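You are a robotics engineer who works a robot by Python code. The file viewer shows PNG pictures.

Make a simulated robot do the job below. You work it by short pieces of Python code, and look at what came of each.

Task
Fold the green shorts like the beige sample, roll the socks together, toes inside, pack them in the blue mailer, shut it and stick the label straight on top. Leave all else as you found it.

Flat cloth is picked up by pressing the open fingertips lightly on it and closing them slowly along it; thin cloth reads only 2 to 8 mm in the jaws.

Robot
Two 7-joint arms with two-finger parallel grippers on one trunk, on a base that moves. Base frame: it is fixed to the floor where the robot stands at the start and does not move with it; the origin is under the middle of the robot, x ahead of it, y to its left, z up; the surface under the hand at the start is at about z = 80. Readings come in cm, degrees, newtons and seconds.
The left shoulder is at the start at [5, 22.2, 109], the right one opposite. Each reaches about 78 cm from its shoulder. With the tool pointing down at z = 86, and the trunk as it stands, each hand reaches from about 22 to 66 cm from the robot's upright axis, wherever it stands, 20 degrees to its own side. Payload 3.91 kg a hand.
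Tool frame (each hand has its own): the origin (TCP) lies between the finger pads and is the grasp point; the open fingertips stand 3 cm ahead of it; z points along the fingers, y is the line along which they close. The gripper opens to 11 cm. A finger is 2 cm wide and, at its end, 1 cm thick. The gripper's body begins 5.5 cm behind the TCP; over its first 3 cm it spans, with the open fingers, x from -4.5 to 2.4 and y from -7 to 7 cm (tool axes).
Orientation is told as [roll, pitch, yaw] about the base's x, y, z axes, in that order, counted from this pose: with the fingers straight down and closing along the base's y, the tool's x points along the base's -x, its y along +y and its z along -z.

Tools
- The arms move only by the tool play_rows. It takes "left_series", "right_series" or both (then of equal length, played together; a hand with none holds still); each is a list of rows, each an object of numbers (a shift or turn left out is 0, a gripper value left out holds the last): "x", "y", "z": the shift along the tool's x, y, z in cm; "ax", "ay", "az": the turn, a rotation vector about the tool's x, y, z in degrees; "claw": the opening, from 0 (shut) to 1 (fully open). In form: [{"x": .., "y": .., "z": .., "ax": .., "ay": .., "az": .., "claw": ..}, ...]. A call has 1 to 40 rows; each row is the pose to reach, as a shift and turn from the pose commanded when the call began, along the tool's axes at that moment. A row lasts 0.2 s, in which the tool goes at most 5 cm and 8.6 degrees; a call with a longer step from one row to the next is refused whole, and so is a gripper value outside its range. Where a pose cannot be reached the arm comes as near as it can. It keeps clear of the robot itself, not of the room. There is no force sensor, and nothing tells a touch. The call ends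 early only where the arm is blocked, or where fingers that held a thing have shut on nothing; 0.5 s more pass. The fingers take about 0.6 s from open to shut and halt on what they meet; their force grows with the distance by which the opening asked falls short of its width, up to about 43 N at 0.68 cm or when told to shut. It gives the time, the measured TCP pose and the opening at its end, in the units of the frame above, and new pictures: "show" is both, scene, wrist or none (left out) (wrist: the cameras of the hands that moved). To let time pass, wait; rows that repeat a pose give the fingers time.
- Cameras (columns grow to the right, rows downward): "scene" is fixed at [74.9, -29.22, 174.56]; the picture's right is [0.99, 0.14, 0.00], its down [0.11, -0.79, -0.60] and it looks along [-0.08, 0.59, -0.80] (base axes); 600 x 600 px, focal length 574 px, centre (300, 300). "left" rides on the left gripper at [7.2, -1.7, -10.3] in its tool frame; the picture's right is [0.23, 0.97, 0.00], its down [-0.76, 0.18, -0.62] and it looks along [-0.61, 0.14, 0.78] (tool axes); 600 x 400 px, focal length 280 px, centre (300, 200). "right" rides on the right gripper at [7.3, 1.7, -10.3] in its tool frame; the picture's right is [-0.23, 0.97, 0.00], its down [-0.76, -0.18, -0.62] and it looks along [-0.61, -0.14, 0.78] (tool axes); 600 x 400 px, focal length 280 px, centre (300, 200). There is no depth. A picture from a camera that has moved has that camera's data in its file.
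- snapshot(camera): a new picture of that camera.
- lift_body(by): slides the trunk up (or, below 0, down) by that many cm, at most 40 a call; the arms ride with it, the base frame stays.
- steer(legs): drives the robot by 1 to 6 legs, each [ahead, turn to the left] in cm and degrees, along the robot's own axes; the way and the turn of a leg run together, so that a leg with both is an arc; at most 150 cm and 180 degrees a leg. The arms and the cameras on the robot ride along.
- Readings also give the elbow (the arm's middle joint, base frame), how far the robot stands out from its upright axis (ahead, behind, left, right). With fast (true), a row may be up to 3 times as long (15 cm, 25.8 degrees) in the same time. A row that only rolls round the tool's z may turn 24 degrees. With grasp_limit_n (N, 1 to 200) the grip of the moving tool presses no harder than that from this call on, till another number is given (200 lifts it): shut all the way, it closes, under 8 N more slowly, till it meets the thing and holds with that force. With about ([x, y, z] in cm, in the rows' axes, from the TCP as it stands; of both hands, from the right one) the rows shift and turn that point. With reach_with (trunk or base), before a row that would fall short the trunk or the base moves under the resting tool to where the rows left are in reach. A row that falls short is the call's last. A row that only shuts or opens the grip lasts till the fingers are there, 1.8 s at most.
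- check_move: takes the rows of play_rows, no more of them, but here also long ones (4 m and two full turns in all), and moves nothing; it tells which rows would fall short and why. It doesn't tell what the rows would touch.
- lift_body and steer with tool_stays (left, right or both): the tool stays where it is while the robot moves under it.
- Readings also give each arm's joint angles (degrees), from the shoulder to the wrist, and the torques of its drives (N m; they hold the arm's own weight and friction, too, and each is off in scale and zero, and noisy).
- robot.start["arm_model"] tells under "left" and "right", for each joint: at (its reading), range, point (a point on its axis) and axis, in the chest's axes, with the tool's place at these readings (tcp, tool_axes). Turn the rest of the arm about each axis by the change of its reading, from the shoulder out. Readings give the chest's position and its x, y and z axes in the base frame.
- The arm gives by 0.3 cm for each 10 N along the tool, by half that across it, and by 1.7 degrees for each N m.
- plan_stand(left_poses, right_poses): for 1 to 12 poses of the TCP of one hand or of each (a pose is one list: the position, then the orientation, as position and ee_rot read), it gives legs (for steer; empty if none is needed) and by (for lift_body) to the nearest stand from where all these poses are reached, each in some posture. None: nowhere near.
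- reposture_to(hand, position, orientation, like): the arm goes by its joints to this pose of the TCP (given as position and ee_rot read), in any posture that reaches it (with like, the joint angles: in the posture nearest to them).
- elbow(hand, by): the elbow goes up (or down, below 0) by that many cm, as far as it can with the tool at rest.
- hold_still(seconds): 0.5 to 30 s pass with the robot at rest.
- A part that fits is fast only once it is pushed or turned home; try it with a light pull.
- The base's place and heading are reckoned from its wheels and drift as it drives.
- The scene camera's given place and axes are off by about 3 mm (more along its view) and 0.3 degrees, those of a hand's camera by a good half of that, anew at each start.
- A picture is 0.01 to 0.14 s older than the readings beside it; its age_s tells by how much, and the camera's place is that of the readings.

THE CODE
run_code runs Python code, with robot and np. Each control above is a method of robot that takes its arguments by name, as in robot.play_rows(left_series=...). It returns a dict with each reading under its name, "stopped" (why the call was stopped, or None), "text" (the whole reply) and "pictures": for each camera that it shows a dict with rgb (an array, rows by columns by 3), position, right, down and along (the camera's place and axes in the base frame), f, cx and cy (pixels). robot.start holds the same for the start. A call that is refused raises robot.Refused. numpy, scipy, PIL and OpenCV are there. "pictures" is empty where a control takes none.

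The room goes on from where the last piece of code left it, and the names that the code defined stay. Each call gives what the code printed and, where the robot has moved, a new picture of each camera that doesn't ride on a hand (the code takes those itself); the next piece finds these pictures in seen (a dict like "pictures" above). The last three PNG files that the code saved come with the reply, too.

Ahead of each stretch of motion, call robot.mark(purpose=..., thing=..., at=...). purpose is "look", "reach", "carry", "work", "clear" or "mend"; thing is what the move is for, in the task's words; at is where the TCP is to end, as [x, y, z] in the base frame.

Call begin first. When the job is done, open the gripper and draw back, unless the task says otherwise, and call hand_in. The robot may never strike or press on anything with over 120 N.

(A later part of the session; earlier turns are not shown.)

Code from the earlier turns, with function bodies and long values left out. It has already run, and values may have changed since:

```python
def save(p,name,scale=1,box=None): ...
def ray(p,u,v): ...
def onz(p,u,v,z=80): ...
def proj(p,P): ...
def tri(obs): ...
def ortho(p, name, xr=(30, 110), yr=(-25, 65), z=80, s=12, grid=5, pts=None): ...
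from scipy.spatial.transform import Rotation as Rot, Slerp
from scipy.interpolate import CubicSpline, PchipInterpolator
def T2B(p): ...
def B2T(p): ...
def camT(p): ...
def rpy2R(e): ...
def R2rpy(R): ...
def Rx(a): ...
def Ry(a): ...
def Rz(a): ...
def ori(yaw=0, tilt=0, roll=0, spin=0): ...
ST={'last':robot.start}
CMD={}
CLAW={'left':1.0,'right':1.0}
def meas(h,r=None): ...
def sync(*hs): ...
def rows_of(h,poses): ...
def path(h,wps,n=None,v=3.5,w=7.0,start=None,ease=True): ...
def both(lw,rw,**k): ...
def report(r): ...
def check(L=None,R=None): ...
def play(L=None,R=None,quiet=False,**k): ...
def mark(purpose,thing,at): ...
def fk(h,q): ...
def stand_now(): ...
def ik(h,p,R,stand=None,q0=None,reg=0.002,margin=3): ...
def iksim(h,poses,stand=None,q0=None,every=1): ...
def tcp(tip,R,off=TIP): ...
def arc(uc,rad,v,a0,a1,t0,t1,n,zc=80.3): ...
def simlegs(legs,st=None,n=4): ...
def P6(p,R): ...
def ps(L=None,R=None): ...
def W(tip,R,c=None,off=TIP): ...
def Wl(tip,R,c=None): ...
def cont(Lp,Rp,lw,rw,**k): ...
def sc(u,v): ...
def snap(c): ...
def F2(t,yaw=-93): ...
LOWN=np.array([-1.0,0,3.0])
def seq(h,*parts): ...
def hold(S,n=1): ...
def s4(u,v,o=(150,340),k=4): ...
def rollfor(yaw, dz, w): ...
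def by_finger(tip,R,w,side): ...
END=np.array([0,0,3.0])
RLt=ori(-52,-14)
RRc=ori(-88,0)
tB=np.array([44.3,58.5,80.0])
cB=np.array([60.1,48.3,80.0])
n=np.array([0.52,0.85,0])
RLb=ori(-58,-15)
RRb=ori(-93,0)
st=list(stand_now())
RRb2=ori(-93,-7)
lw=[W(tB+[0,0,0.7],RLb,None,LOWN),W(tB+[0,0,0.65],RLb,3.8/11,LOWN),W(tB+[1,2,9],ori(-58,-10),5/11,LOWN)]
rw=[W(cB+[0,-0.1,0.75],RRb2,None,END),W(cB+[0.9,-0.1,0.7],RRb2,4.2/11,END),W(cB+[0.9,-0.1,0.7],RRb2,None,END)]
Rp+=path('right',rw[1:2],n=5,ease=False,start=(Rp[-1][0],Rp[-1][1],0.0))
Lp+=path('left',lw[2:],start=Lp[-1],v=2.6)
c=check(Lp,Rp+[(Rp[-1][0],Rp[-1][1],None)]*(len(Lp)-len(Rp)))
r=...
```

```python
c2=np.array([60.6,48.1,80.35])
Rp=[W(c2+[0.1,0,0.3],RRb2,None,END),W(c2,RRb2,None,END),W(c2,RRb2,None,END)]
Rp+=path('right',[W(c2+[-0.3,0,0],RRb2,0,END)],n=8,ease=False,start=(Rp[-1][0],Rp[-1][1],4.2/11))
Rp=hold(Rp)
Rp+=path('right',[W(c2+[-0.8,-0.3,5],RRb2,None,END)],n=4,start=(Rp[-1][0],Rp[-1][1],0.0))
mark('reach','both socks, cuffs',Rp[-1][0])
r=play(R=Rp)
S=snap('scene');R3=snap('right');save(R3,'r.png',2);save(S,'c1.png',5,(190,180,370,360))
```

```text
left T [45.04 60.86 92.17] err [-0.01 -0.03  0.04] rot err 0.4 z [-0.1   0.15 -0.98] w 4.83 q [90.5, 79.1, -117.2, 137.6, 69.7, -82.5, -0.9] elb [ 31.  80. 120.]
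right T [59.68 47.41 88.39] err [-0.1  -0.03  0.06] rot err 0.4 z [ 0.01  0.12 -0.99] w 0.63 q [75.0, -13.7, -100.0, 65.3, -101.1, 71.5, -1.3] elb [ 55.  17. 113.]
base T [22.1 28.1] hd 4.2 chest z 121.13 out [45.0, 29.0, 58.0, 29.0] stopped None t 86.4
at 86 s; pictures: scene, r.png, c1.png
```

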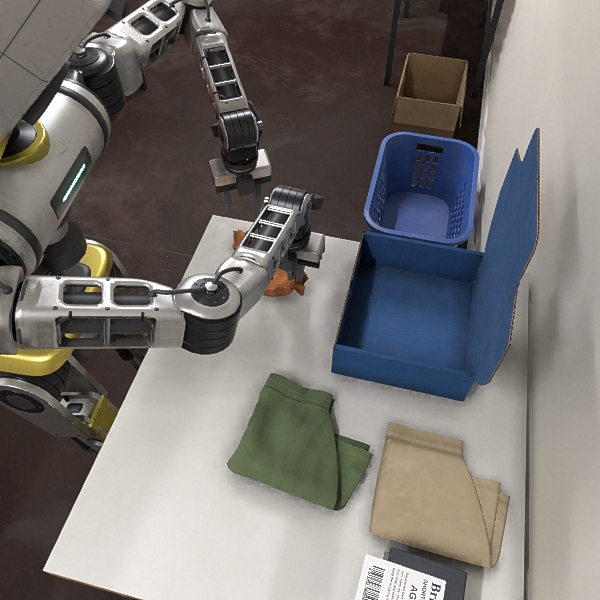

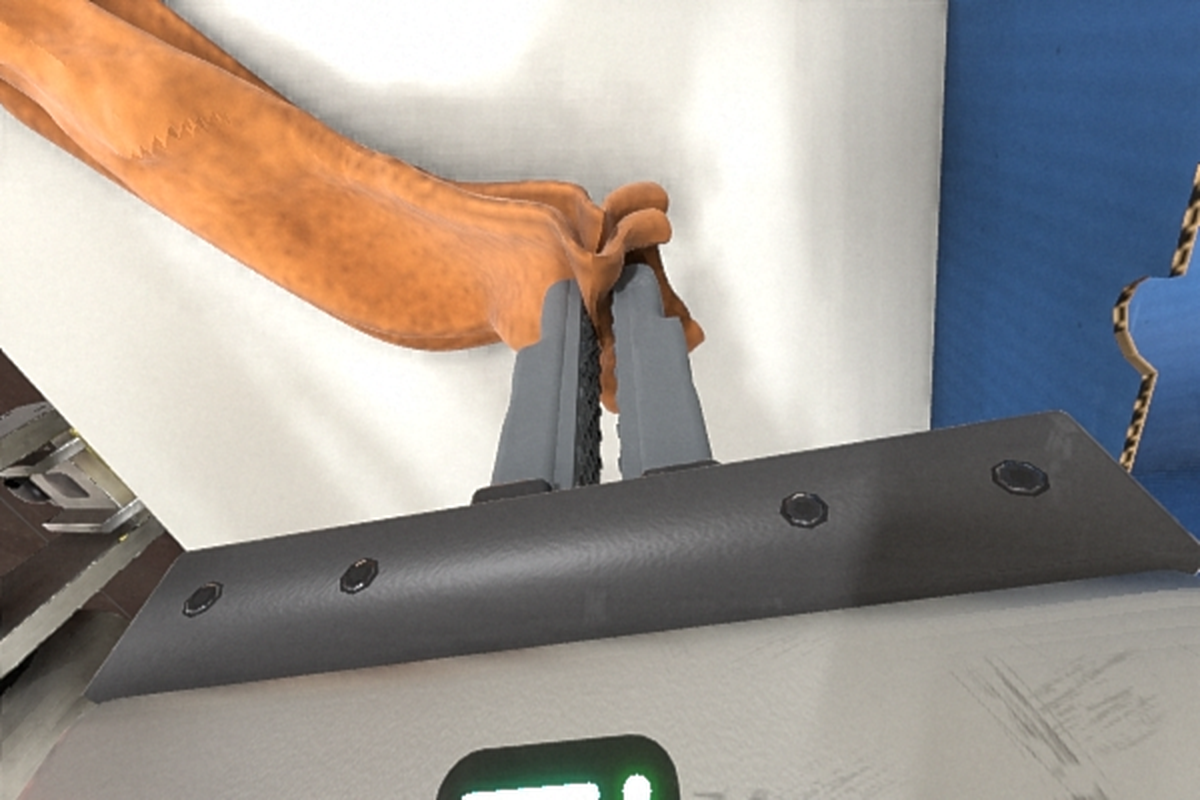

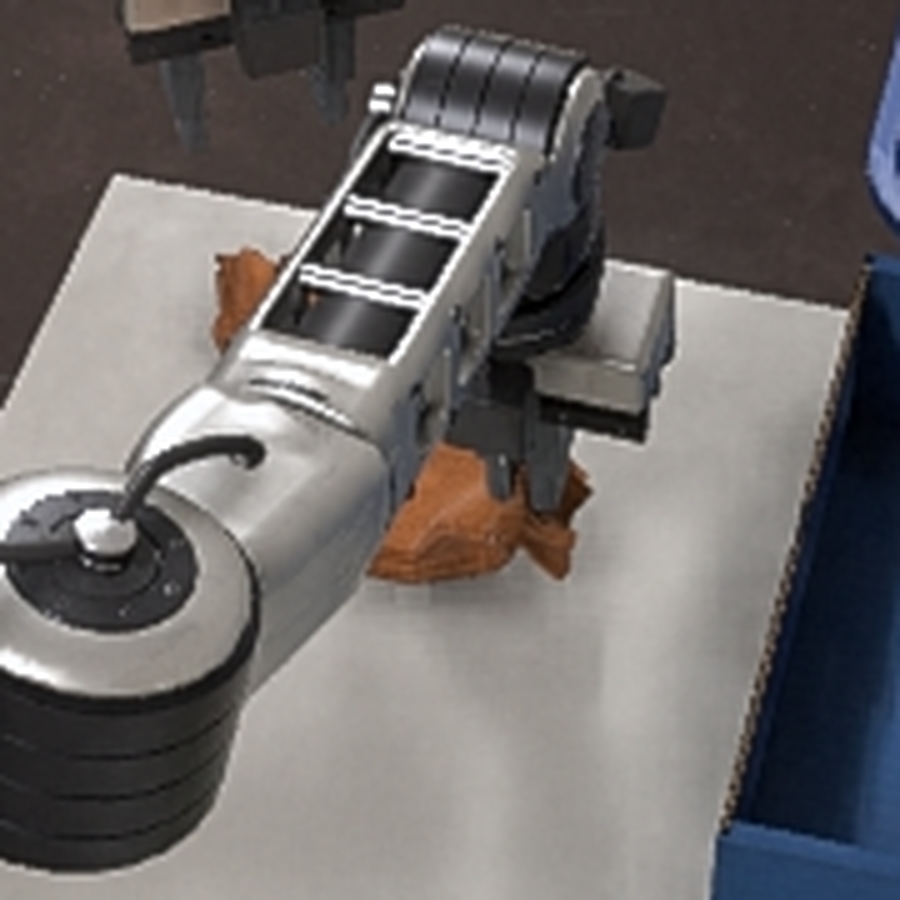

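```python
q=ST['last']['left_joint angles']
for p,yaw,t in [([50,52,96],-70,50),([52,43,88],-70,50),([52,43,88],-80,50),([52,43,88],-90,50),([52,43,88],-70,35),([52,43,88],-70,65),([55,38,92],-70,50),([56,32,104],-70,90),([56,28,104],-65,90),([58,25,105],-60,90),([56,32,104],-85,90)]:
    R=ori(yaw,t);q2,e1,e2,pts=ik('left',p,R,q0=q);print(p,yaw,t,np.round(q2),e1,e2,np.round(pts[3]),np.round(pts[5]))
q=ST['last']['right_joint angles']
for p,yaw,t,ro in [([56,34,114],-75,0,0),([56,34,114],-75,0,20),([56,34,114],-75,15,15),([74,38,108],-70,0,25),([68,34,106],-70,0,0)]:
    R=ori(yaw,t,ro);q2,e1,e2,pts=ik('right',tcp(p,R,END),R,q0=q);print(p,yaw,t,ro,np.round(R[:,2],2),np.round(q2),e1,e2,np.round(pts[3]),np.round(pts[5]))
```

```text
[50, 52, 96] -70 50 [  94.   94. -125.  131.  118.  -32.  -67.] 0.0 0.0 [ 23.  80. 120.] [ 45.  66. 108.]
[52, 43, 88] -70 50 [  72.   67. -119.  125.   72.  -10.  -20.] 0.0 0.0 [ 36.  78. 116.] [ 47.  57. 100.]
[52, 43, 88] -80 50 [  58.   67. -100.  120.  104.  -23.  -59.] 0.0 0.0 [ 35.  78. 114.] [ 49.  57. 100.]
[52, 43, 88] -90 50 [ 55.  65. -94. 116. 113. -34. -73.] 0.0 0.0 [ 35.  77. 113.] [ 52.  58. 100.]
[52, 43, 88] -70 35 [  71.   63. -111.  129.   58.  -33.   -1.] 0.0 0.0 [ 38.  77. 116.] [ 48.  53. 104.]
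[52, 43, 88] -70 65 [  76.   64. -132.  118.   44.   17.    5.] 0.0 0.0 [ 37.  78. 116.] [46. 59. 96.]
[55, 38, 92] -70 50 [  69.   59. -105.  127.   61.  -21.   -1.] 0.0 0.0 [ 39.  76. 115.] [ 50.  52. 104.]
[56, 32, 104] -70 90 [ 62.  57. -98. 127.  64.  15.  -6.] 0.0 0.0 [ 39.  75. 112.] [ 49.  50. 104.]
[56, 28, 104] -65 90 [  67.   47. -106.  129.  111.   24.  -52.] 0.0 0.0 [ 43.  73. 112.] [ 48.  45. 104.]
[58, 25, 105] -60 90 [ 22.  32. -56. 127.  27. -19.  11.] 0.0 0.0 [35. 66. 97.] [ 48.  41. 105.]
[56, 32, 104] -85 90 [ 23.  44. -45. 118. 126. -39. -76.] 0.0 0.0 [ 34.  71. 101.] [ 54.  51. 104.]
[56, 34, 114] -75 0 0 [ 0.  0. -1.] [104.   8. -76.  97. -74. 104.  -8.] 0.0 0.0 [ 58.   6. 129.] [ 56.  34. 136.]
[56, 34, 114] -75 0 20 [ 0.33  0.09 -0.94] [108.  11. -78. 114. -88.  98.   3.] 0.0 0.0 [ 57.   5. 131.] [ 49.  32. 135.]
[56, 34, 114] -75 15 15 [ 0.31 -0.17 -0.93] [112.   1. -82. 102. -82. 108.  -2.] 0.0 0.0 [ 56.  10. 132.] [ 49.  38. 135.]
[74, 38, 108] -70 0 25 [ 0.4   0.14 -0.91] [ 101.    7.  -91.   82. -101.   79.  -29.] 0.0 0.0 [ 58.   7. 127.] [ 65.  35. 128.]
[68, 34, 106] -70 0 0 [ 0.  0. -1.] [ 96.   7. -86.  76. -85.  97. -36.] 0.0 0.0 [ 58.   7. 125.] [ 68.  34. 128.]
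at 86 s; pictures: none, as the robot has not moved
```

```python
RH=ori(-78,0,10)
rw=[W([56,45,98],ori(-86,-3,4),None,END),W([56,35,114],RH,None,END)]
lw=[(np.array([46.5,60,96]),ori(-66,20,0,-90),7/11),(np.array([48,57,97]),ori(-76,50,0,-179),7/11)]
Lp,Rp=both(lw,rw,w=8.0)
print(len(Lp));c=check(Lp,Rp)
iksim('left',Lp,every=4)
if 'every row' in c['text']:
    mark('reach','both socks, hanging toes',Lp[-1][0])
    r=play(Lp,Rp)
    robot.hold_still(seconds=0.5) if False else None
    S=snap('scene');L3=snap('left');R3=snap('right');save(L3,'l.png',2);save(R3,'r.png',1.5);save(S,'c1.png',4,(130,130,380,380))
```

```text
27
every row is in reach
left 0 [45.1 60.9 92.2] [  91   80 -117  138   70  -82    0] 0.0 0.0 elb [ 30.  80. 120.] wr [ 47.  58. 111.]
left 4 [45.4 60.8 93.2] [  92   84 -115  136   77  -79    9] 0.0 0.0 elb [ 28.  80. 120.] wr [ 47.  60. 112.]
left 8 [45.9 60.5 94.8] [  94   92 -113  135   86  -73   27] 0.0 0.0 elb [ 24.  80. 120.] wr [ 47.  64. 114.]
left 12 [46.4 60.1 95.9] [  95  100 -113  137   88  -64   50] 0.0 0.0 elb [ 20.  80. 120.] wr [ 44.  66. 114.]
left 16 [47.  59.4 96.5] [  96  100 -114  131  103  -61   67] 0.0 0.0 elb [ 20.  80. 120.] wr [ 46.  68. 113.]
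left 20 [47.5 58.2 96.9] [  95  100 -116  126  118  -57   83] 0.0 0.0 elb [ 20.  80. 120.] wr [ 46.  70. 111.]
left 24 [47.9 57.1 97. ] [  94  101 -119  125  127  -50   94] 0.0 0.0 elb [ 19.  80. 120.] wr [ 45.  71. 109.]
left 26 [48. 57. 97.] [  93  101 -119  125  128  -49   96] 0.0 0.0 elb [ 19.  80. 120.] wr [ 44.  71. 109.]
left T [48.07 57.   97.07] err [ 0.07 -0.    0.07] rot err 0.4 z [ 0.18 -0.74 -0.64] w 7.03 q [94.6, 101.4, -120.1, 125.2, 127.9, -49.8, 96.5] elb [ 19.  80. 120.]
right T [ 55.38  34.83 117.04] err [-0.11 -0.06  0.09] rot err 0.1 z [ 0.17  0.04 -0.98] w 0.61 q [108.4, 8.2, -78.8, 103.9, -79.0, 98.5, 0.0] elb [ 57.   6. 131.]
base T [22.1 28.1] hd 4.2 chest z 121.05 out [39.0, 29.0, 58.0, 30.0] stopped None t 92.2
at 92 s; pictures: scene, l.png, r.png, c1.png
```

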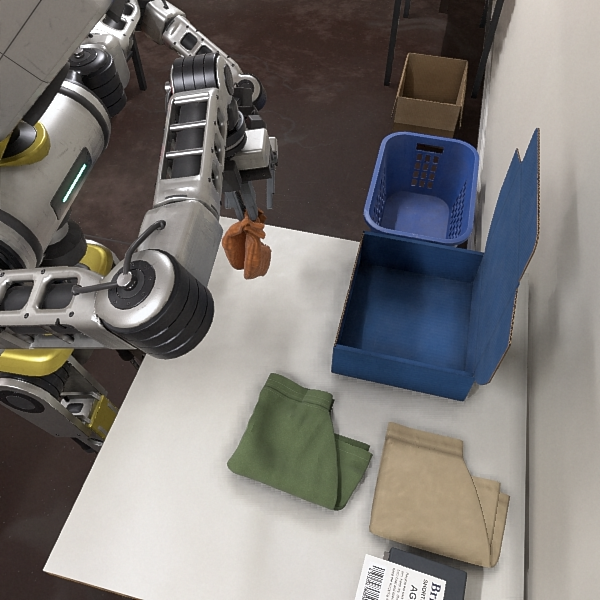

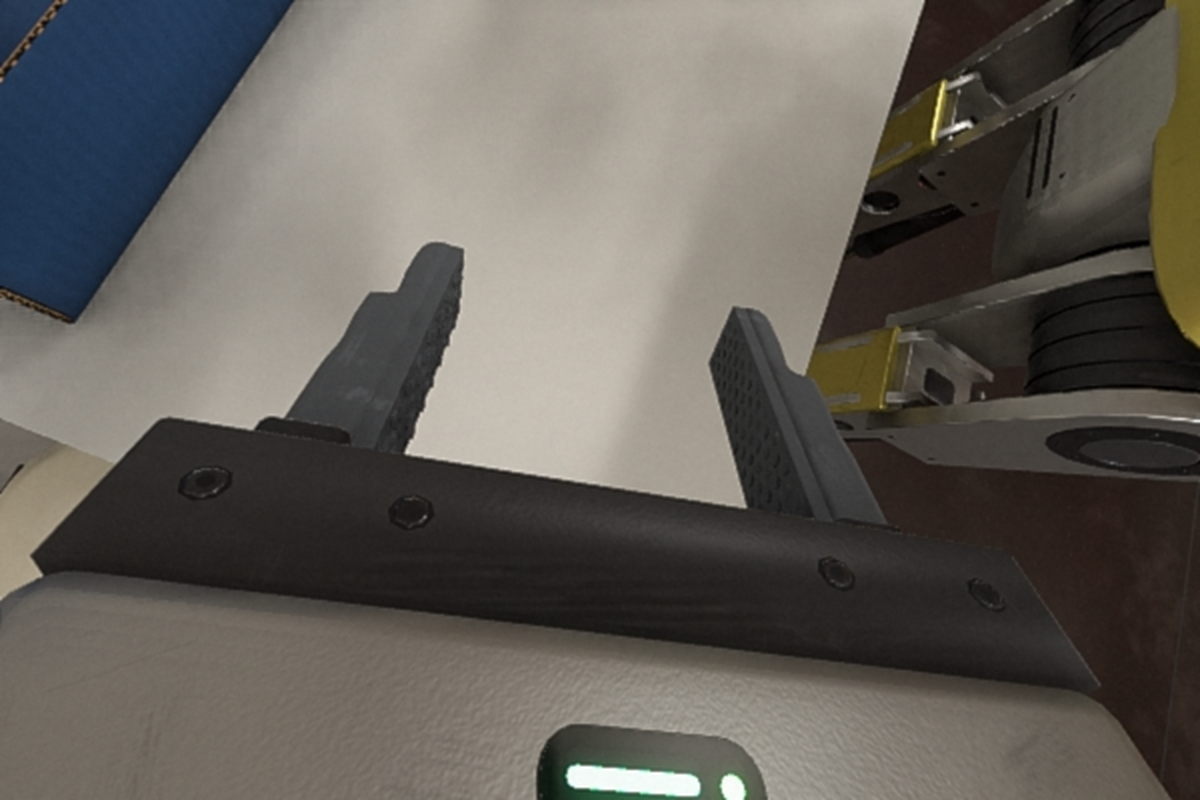

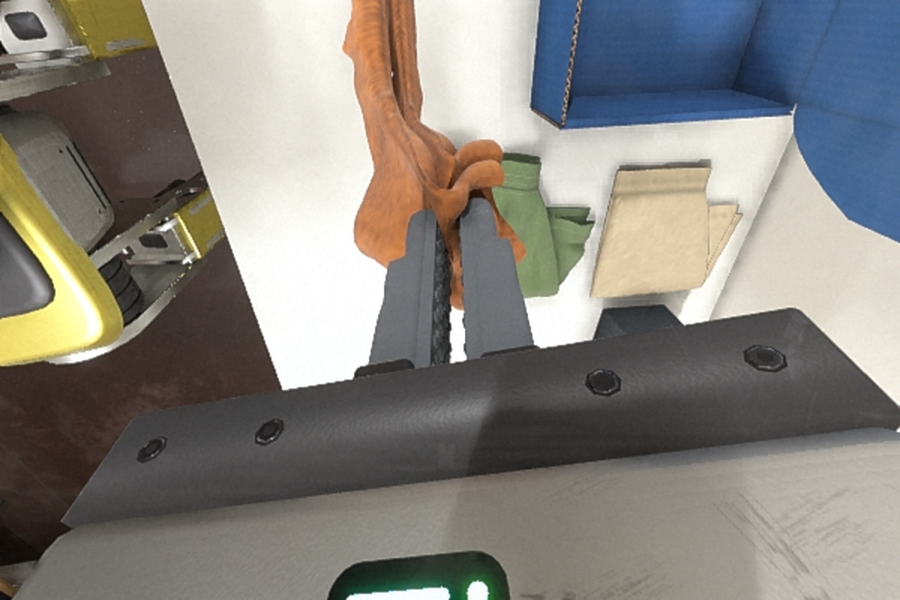

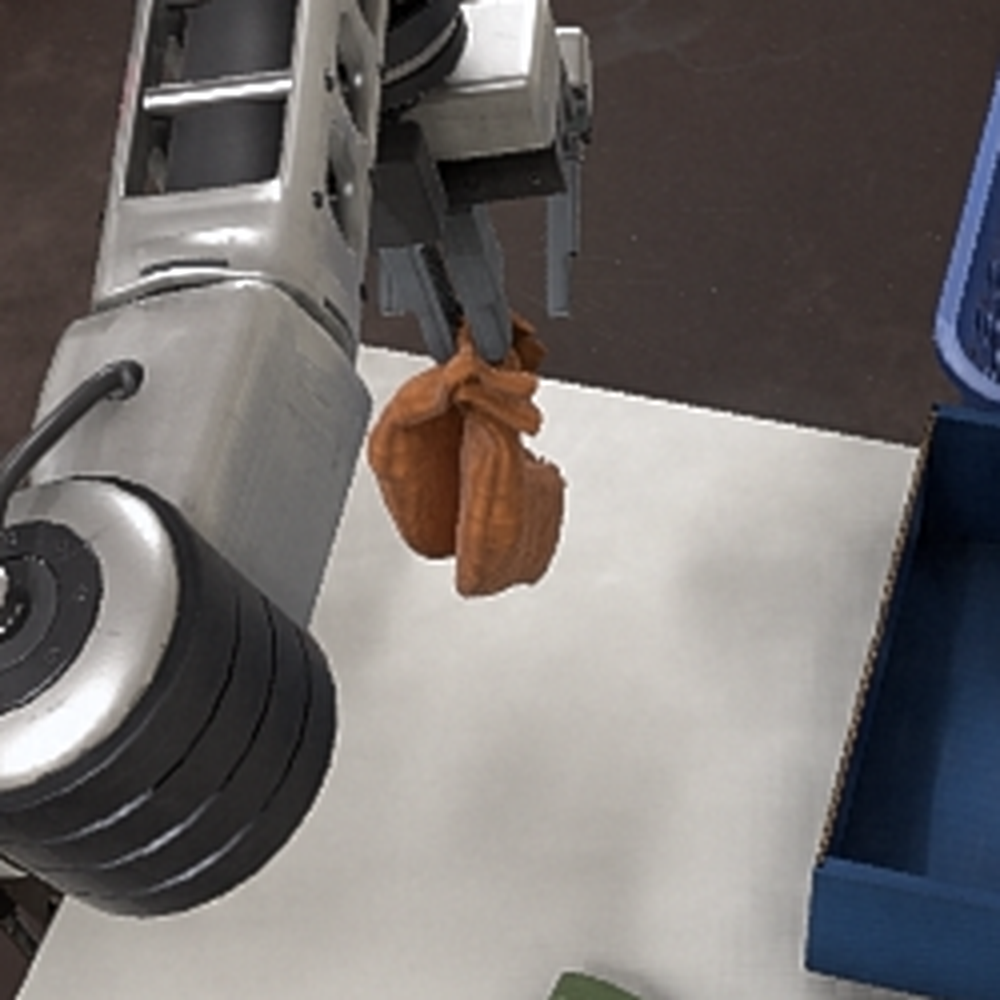

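```python
S=snap('scene');R3=snap('right');L3=snap('left')
for z in (88,91,94,97,100):
    print(z,'toe',np.round(onz(S,130+560/4,130+470/4,z),1),'heelB',np.round(onz(S,130+462/4,130+595/4,z),1),'heelA',np.round(onz(S,130+435/4,130+557/4,z),1),'Rtop',np.round(onz(R3,385/1.5,0,z),1),'Ltop',np.round(onz(L3,250,0,z),1))
print(L3['position'],R3['position'])
save(S,'c1.png',10,(210,195,290,290));save(R3,'r.png',4,(200,0,400,220))
```

```text
88 toe [53.1 52.4 88. ] heelB [50.7 43.4 88. ] heelA [48.7 45.4 88. ] Rtop [55.5 41.6 88. ] Ltop [57.7 40.7 88. ]
91 toe [54.  49.8 91. ] heelB [51.7 41.1 91. ] heelA [49.7 43.  91. ] Rtop [55.4 41.6 91. ] Ltop [56.5 43.5 91. ]
94 toe [54.8 47.2 94. ] heelB [52.6 38.9 94. ] heelA [50.7 40.7 94. ] Rtop [55.3 41.6 94. ] Ltop [55.2 46.3 94. ]
97 toe [55.7 44.6 97. ] heelB [53.5 36.6 97. ] heelA [51.8 38.4 97. ] Rtop [55.1 41.6 97. ] Ltop [54.  49.1 97. ]
100 toe [ 56.6  42.  100. ] heelB [ 54.5  34.3 100. ] heelA [ 52.8  36.  100. ] Rtop [ 55.   41.7 100. ] Ltop [ 52.7  51.9 100. ]
[ 48.92347662  60.50535047 109.18      ] [ 53.75961412  41.94921202 127.56      ]
at 92 s; pictures: c1.png, r.png
```

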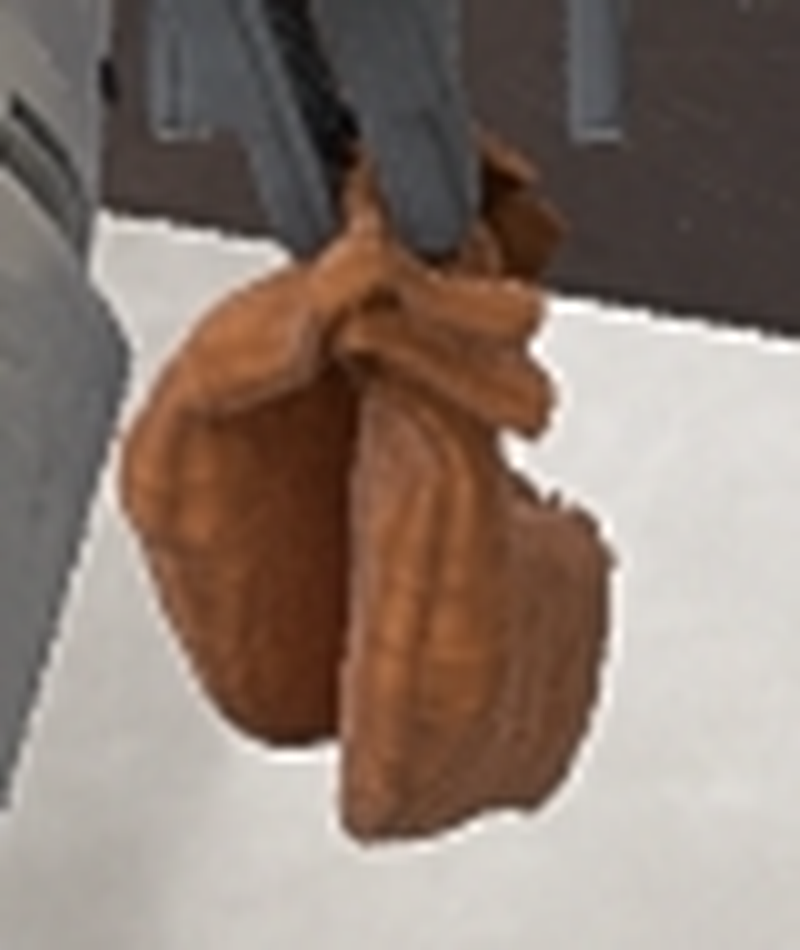

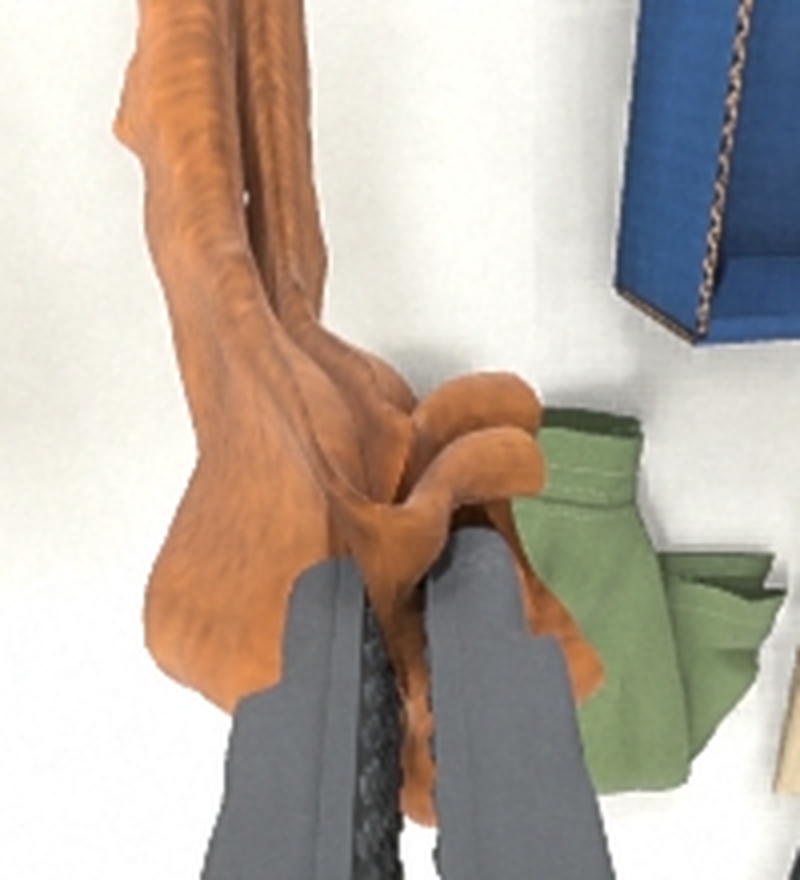

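```python
RC=ori(-88,38,0,180)
lw=[(np.array([54.8,49.5,104]),RC,8/11)]
Lp=path('left',lw,v=2.8)
print(len(Lp));c=check(Lp)
if 'every row' in c['text']:
    mark('reach','both socks, hanging toes',Lp[-1][0])
    r=play(Lp)
    S=snap('scene');L3=snap('left');R3=snap('right');save(L3,'l.png',2);save(R3,'r.png',1.5);save(S,'c1.png',6,(190,140,340,300))
```

```text
6
every row is in reach
left T [ 54.9   49.48 104.01] err [ 0.1  -0.02  0.01] rot err 0.5 z [ 0.02 -0.61 -0.79] w 8.04 q [101.6, 75.4, -107.2, 123.9, 119.4, -58.3, 125.7] elb [ 33.  80. 122.]
right T [ 55.38  34.84 117.03] err [-0.11 -0.05  0.08] rot err 0.2 z [ 0.17  0.04 -0.98] w 0.61 q [108.4, 8.1, -78.8, 103.9, -79.0, 98.5, 0.0] elb [ 57.   6. 131.]
base T [22.1 28.1] hd 4.2 chest z 121.05 out [40.0, 29.0, 57.0, 30.0] stopped None t 94.1
at 94 s; pictures: scene, l.png, r.png, c1.png
```

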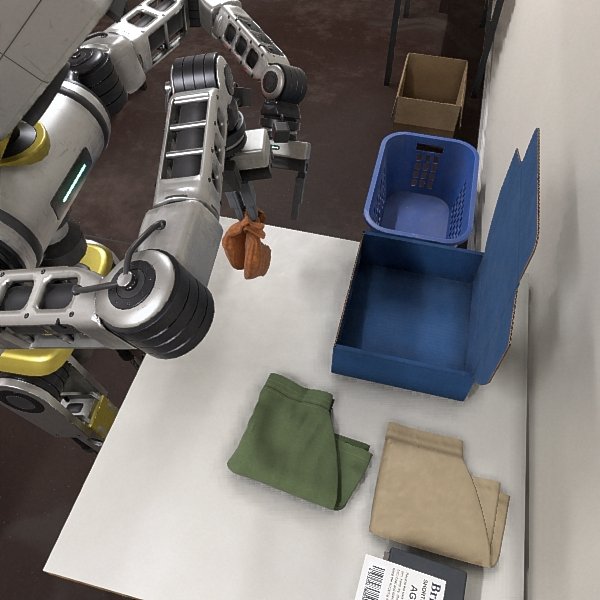

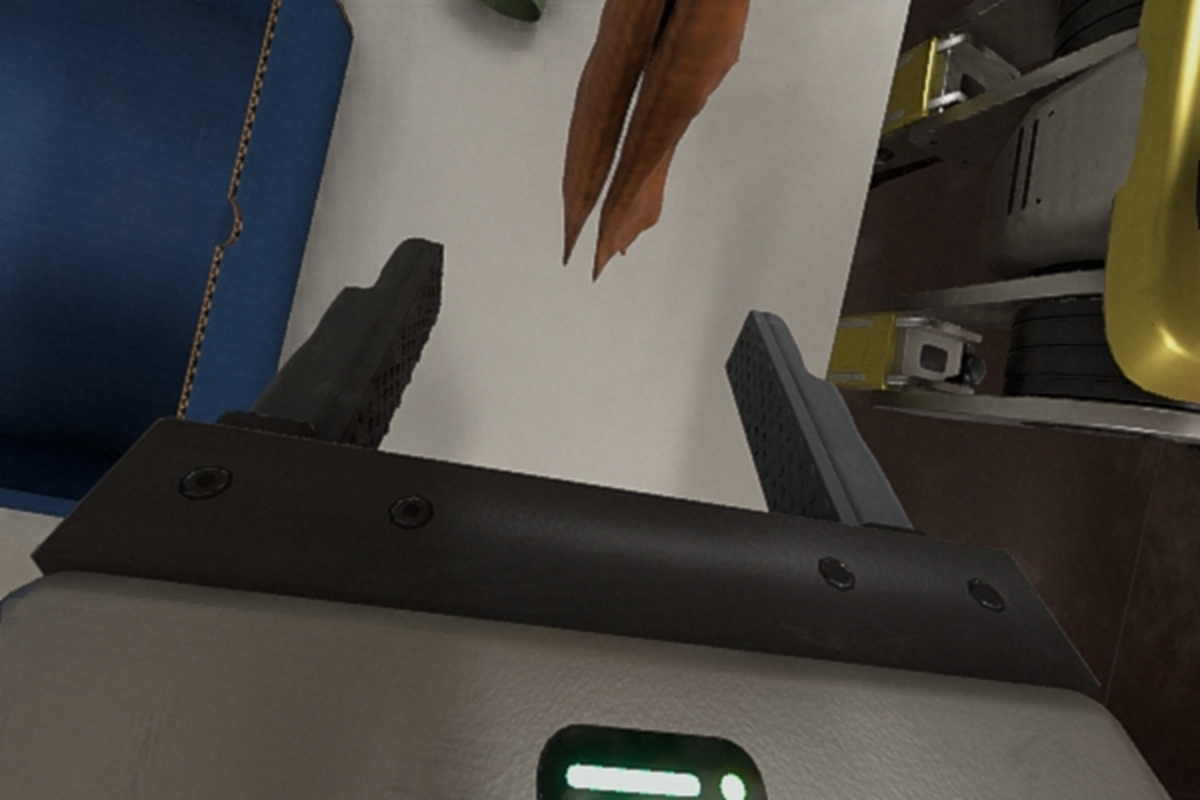

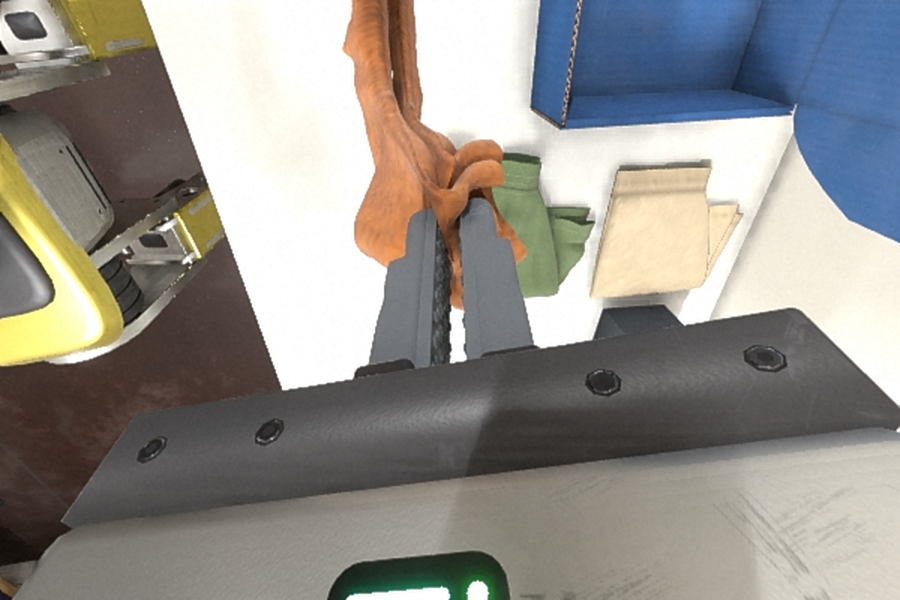

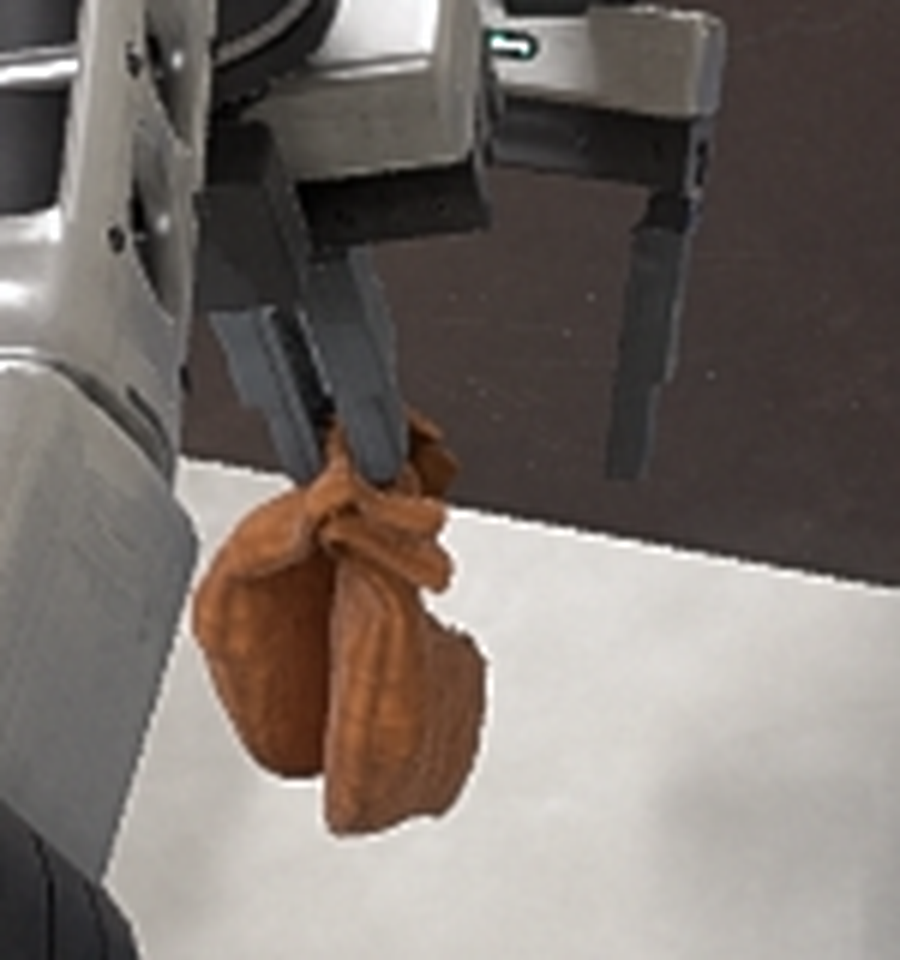

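```python
def s6(u,v): return (190+u/6,140+v/6)
for a in [(487,665),(470,638),(452,626),(440,815)]:
    print(a,tri([(S,*s6(*a)),(L3,565/2,265/2)]),tri([(S,*s6(*a)),(L3,595/2,282/2)]))
print('A sole pt',tri([(R3,343/1.5,48/1.5),(L3,660/2,222/2)]),tri([(R3,343/1.5,48/1.5),(L3,738/2,62/2)]))
for z in (90,93,96): print(z,np.round(onz(L3,565/2,265/2,z),1),np.round(onz(L3,595/2,282/2,z),1),np.round(onz(L3,660/2,222/2,z),1))
pc=np.array([55,43.5,96.5])
def windtest(pw,yaw,t,tot,step=60):
    poses=[(pc,RC,None),((pc+pw)/2,ori((yaw-88)/2,(t+38)/2,0,180+20),None),(np.array(pw),ori(yaw,t,0,180+60),None)]
    poses+=[(np.array(pw),ori(yaw,t,0,180+a),None) for a in range(120,tot+1,step)]
    r=robot.check_move(left_series=rows_of('left',poses));print(pw,yaw,t,len(poses),r['text'][:260])
windtest(np.array([56,33,106]),-70,80,540)
windtest(np.array([56,33,110]),-70,90,540)
windtest(np.array([56,33,104]),-70,75,540)
```

```text
(487, 665) (array([55.7943983 , 45.32768076, 95.34297645]), [0.14, 0.14]) (array([55.07393667, 45.69004967, 94.86047095]), [0.45, 0.45])
(470, 638) (array([55.55109351, 45.47760152, 96.31945215]), [0.42, 0.42]) (array([54.85478993, 45.83166828, 95.8237719 ]), [0.13, 0.13])
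(452, 626) (array([55.29072123, 45.49912912, 96.74415788]), [0.71, 0.71]) (array([54.59972396, 45.85313399, 96.22073458]), [0.16, 0.16])
(440, 815) (array([55.0185117 , 43.8596205 , 89.52947377]), [0.72, 0.72]) (array([54.07550252, 44.3242692 , 88.77190423]), [0.02, 0.02])
A sole pt (array([51.08443494, 38.46859682, 83.56527754]), [0.63, 0.63]) (array([ 52.49303311,  39.65040828, 100.81348348]), [0.03, 0.03])
90 [55.7 44.1 90. ] [54.2 44.6 90. ] [51.7 41.  90. ]
93 [55.8 44.8 93. ] [54.5 45.2 93. ] [52.3 42.  93. ]
96 [55.9 45.5 96. ] [54.7 45.8 96. ] [52.8 43.1 96. ]
[ 56  33 106] -70 80 11 every row is in reach
[ 56  33 110] -70 90 11 left hand would fall short: row 11 (row 11: joint 7 at its end (1 is at the shoulder); short by 0.2 cm and 60.0 degrees; another posture of the arm reaches the last pose; with reach_with the robot looks for a place from which the rows are in reach)
[ 56  33 104] -70 75 11 left hand would fall short: row 9 (row 9: the arm would meet the robot's body; short by 0.0 cm and 198.0 degrees; another posture of the arm reaches the last pose; with reach_with the robot looks for a place from which the rows are in reach)
at 94 s; pictures: scene
```

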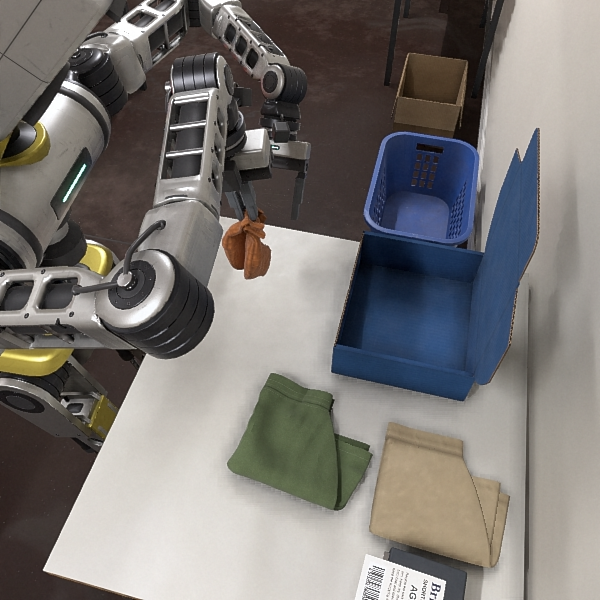

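```python
RC=ori(-90,47,0,180);pc=np.array([54.7,41.7,96.3])
Lp=path('left',[(pc,RC,7/11)],v=2.6)
Lp+=path('left',[(pc,RC,0)],n=5,ease=False,start=Lp[-1]);Lp=hold(Lp)
print(len(Lp));c=check(Lp)
if 'every row' in c['text']:
    mark('reach','both socks, toes',pc)
    r=play(Lp)
    S=snap('scene');L3=snap('left');R3=snap('right');save(L3,'l.png',2);save(R3,'r.png',1.5);save(S,'c1.png',6,(190,140,340,300))
```

```text
12
every row is in reach
left T [54.77 41.68 96.28] err [ 0.07 -0.02 -0.02] rot err 0.3 z [-0.01 -0.73 -0.68] w 0.38 q [88.2, 62.3, -113.3, 121.4, 118.7, -35.4, 119.3] elb [ 39.  77. 120.]
right T [ 55.39  34.84 117.02] err [-0.1  -0.05  0.07] rot err 0.1 z [ 0.17  0.04 -0.98] w 0.61 q [108.2, 8.1, -78.9, 104.0, -79.1, 98.4, 0.1] elb [ 57.   6. 131.]
base T [22.1 28.1] hd 4.2 chest z 121.17 out [40.0, 29.0, 54.0, 30.0] stopped None t 97.2
at 98 s; pictures: scene, l.png, r.png, c1.png
```

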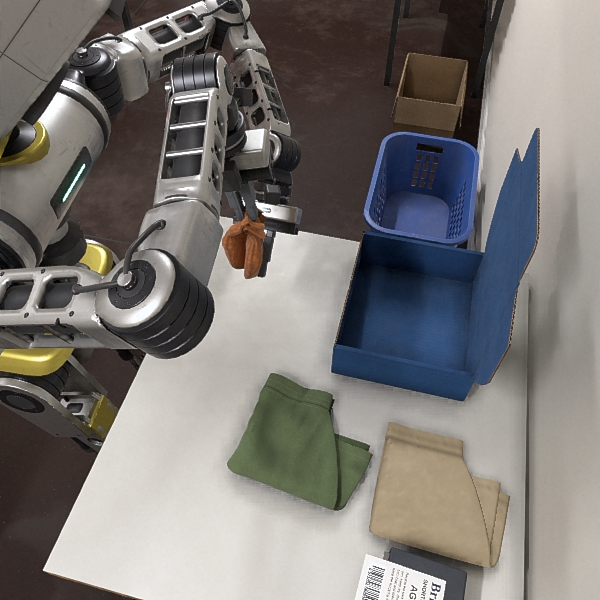

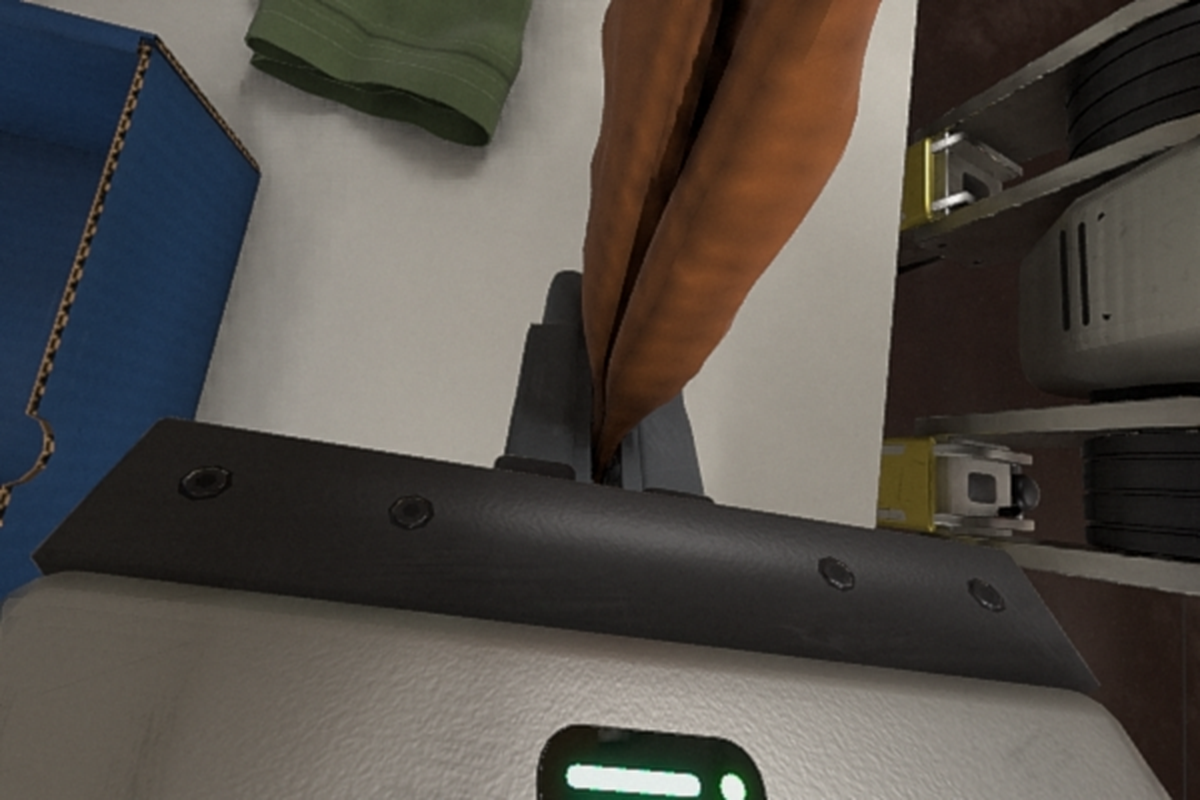

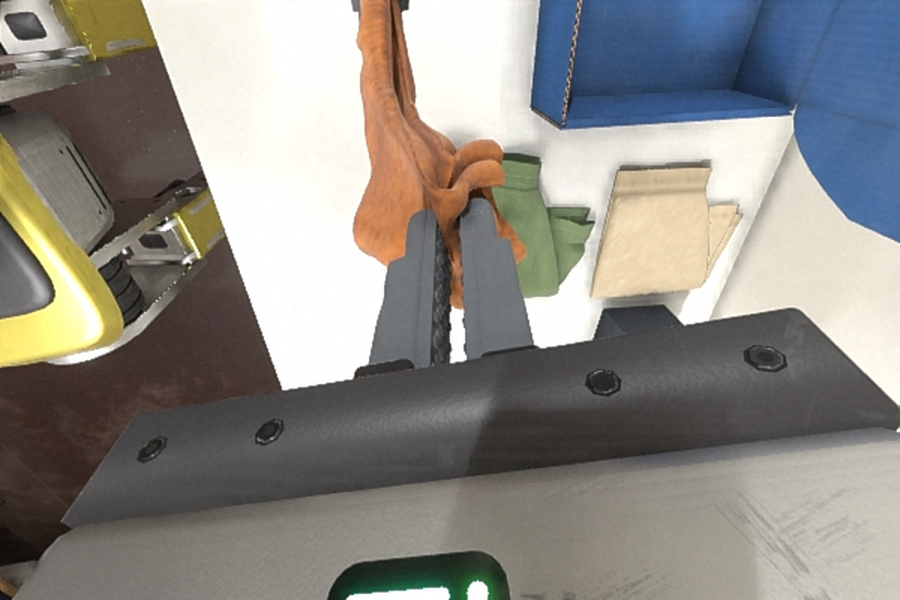

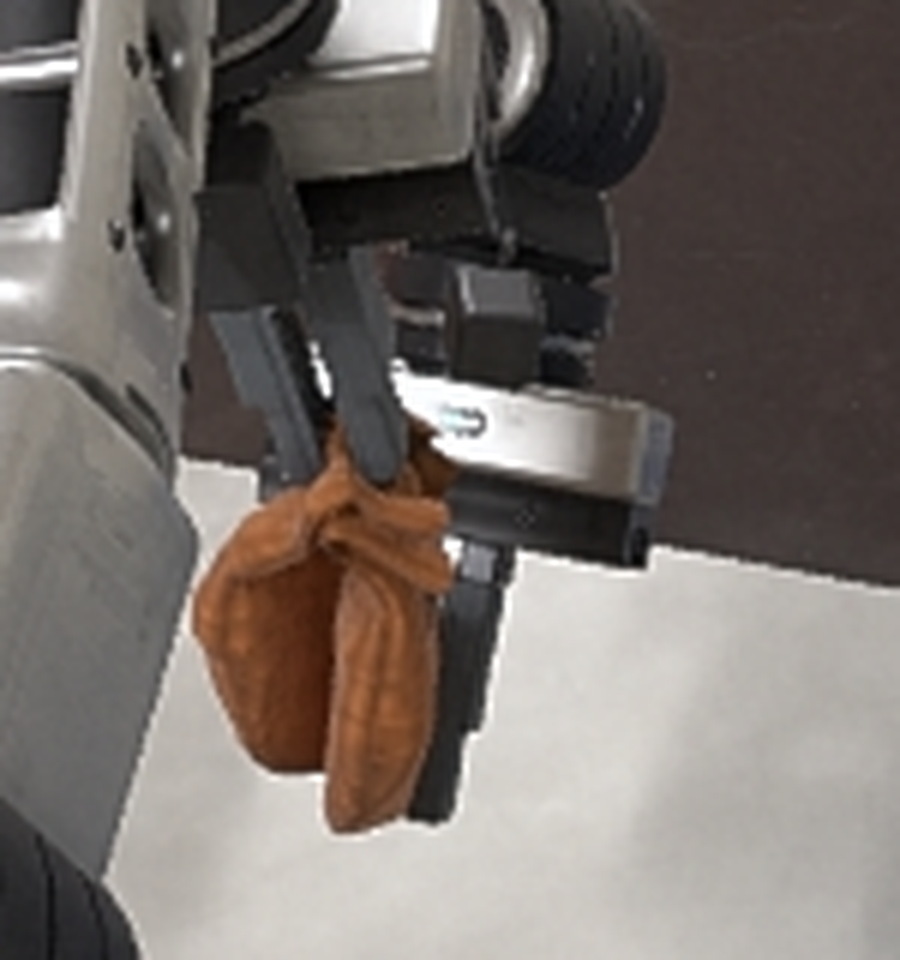

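```python
def wind_pose(p,yaw,t,spin,phi,d,a,rroll,ryaw):
    F=ori(yaw,t,0,180);ph=np.radians(phi)
    tip=np.array(p)+d*(np.cos(ph)*F[:,0]-np.sin(ph)*F[:,1])+a*F[:,2]
    Rr=ori(ryaw,0,rroll)
    return (np.array(p,float),ori(yaw,t,0,180+spin),None),W(tip,Rr,None,END)
def keys(pw,yaw,t):
    pw=np.array(pw,float);m=(pc+pw)/2
    return np.array([[*pc,-90,47,0,4,17.6,-7.2,10,-78],
      [*m,(yaw-90)/2,(t+47)/2,25,40,17.0,-5,8,-75],
      [*pw,yaw,t,60,75,15.0,-3.5,4,yaw],
      [*pw,yaw,t,140,92,11.3,-1.5,0,yaw],
      [*pw,yaw,t,210,100,8.7,0.5,-6,yaw]])
def kp(k): return wind_pose(k[:3],*k[3:])
for pw,yaw,t in [([56,30,106],-70,80),([56,33,106],-70,80),([56,28,106],-68,80),([56,28,107],-70,82),([55,30,108],-72,82)]:
    K=keys(pw,yaw,t);Lq=[];Rq=[]
    for k in K[1:]:
        a,b=kp(k);Lq.append(a);Rq.append(b)
    away=(Rq[-1][0]+np.array([2,-10,6]),Rq[-1][1],None)
    Lq.append(Lq[-1]);Rq.append(away)
    for sp in range(240,541,30):
        Lq.append((Lq[-1][0],ori(yaw,t,0,180+sp),None));Rq.append(away)
    r=robot.check_move(left_series=rows_of('left',Lq),right_series=rows_of('right',Rq));print(pw,yaw,t,len(Lq),r['text'][:330])
```

```text
[56, 30, 106] -70 80 16 every row is in reach
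[56, 33, 106] -70 80 16 every row is in reach
[56, 28, 106] -68 80 16 left hand would fall short: row 15, 16 (row 15: joint 3, 7 at its end (1 is at the shoulder); short by 0.1 cm and 5.0 degrees; another posture of the arm reaches the last pose; with reach_with the robot looks for a place from which the rows are in reach)
[56, 28, 107] -70 82 16 every row is in reach
[55, 30, 108] -72 82 16 every row is in reach
at 98 s; pictures: scene
```

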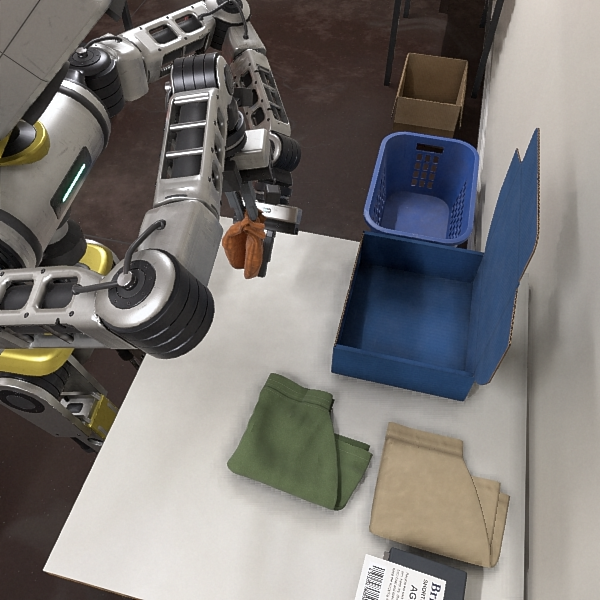

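```python
pw,wyaw,wt=[55,30,108],-72,82
K=keys(pw,wyaw,wt)
tk=np.array([0,5,11,22,31.]);KI=PchipInterpolator(tk,K)
Lp=[];Rp=[]
for s in np.r_[0.4,np.arange(1.2,22,1.0),22]:
    a,b=kp(KI(s));Lp.append(a);Rp.append(b)
print(len(Lp),max(np.degrees(Rot.from_matrix(Lp[i][1].T@Lp[i+1][1]).magnitude()) for i in range(len(Lp)-1)))
rows=rows_of('left',Lp);rv=np.array([[r_['ax'],r_['ay'],r_['az']] for r_ in rows]);print(np.round(np.linalg.norm(np.diff(rv,axis=0),axis=1),1))
c=check(Lp,Rp)
```

```text
23 7.5949347106617715
[4.2 5.4 5.5 5.7 5.8 6.2 6.6 6.7 6.6 6.4 6.4 6.7 7.  7.2 7.4 7.5 7.6 7.7 7.8 7.8 7.8 6.3]
every row is in reach
at 98 s; pictures: scene
```

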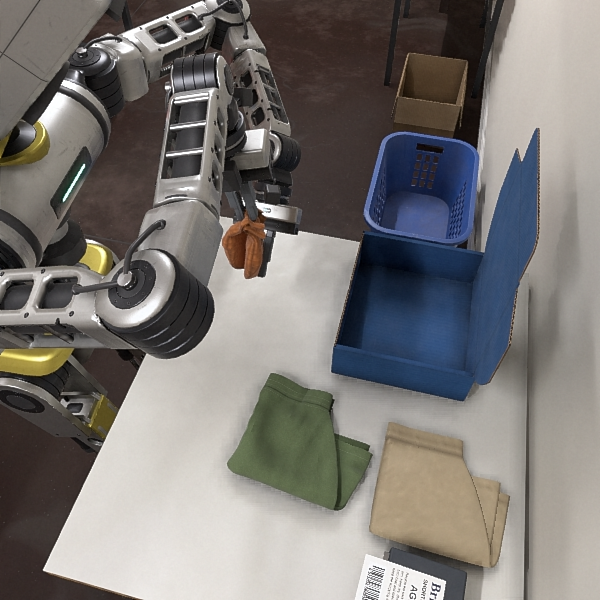

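```python
mark('work','roll the socks together, toes inside',pw)
r=play(Lp,Rp)
S=snap('scene');L3=snap('left');R3=snap('right');save(L3,'l.png',2);save(R3,'r.png',2);save(S,'c1.png',5,(170,150,370,350))
```

```text
left T [ 55.13  29.97 108.02] err [ 0.13 -0.03  0.02] rot err 0.2 z [ 0.31 -0.94 -0.14] w 0.38 q [98.5, 49.1, -125.5, 134.8, 108.8, 19.6, 7.1] elb [ 44.  73. 123.]
right T [ 65.12  34.94 110.92] err [-0.14 -0.02  0.1 ] rot err 0.4 z [ 0.01  0.   -1.  ] w 0.63 q [98.6, 6.3, -84.5, 81.3, -82.8, 97.4, -27.9] elb [ 58.   7. 126.]
base T [22.1 28.1] hd 4.2 chest z 121.18 out [49.0, 29.0, 51.0, 29.0] stopped None t 102.6
at 103 s; pictures: scene, l.png, r.png, c1.png
```

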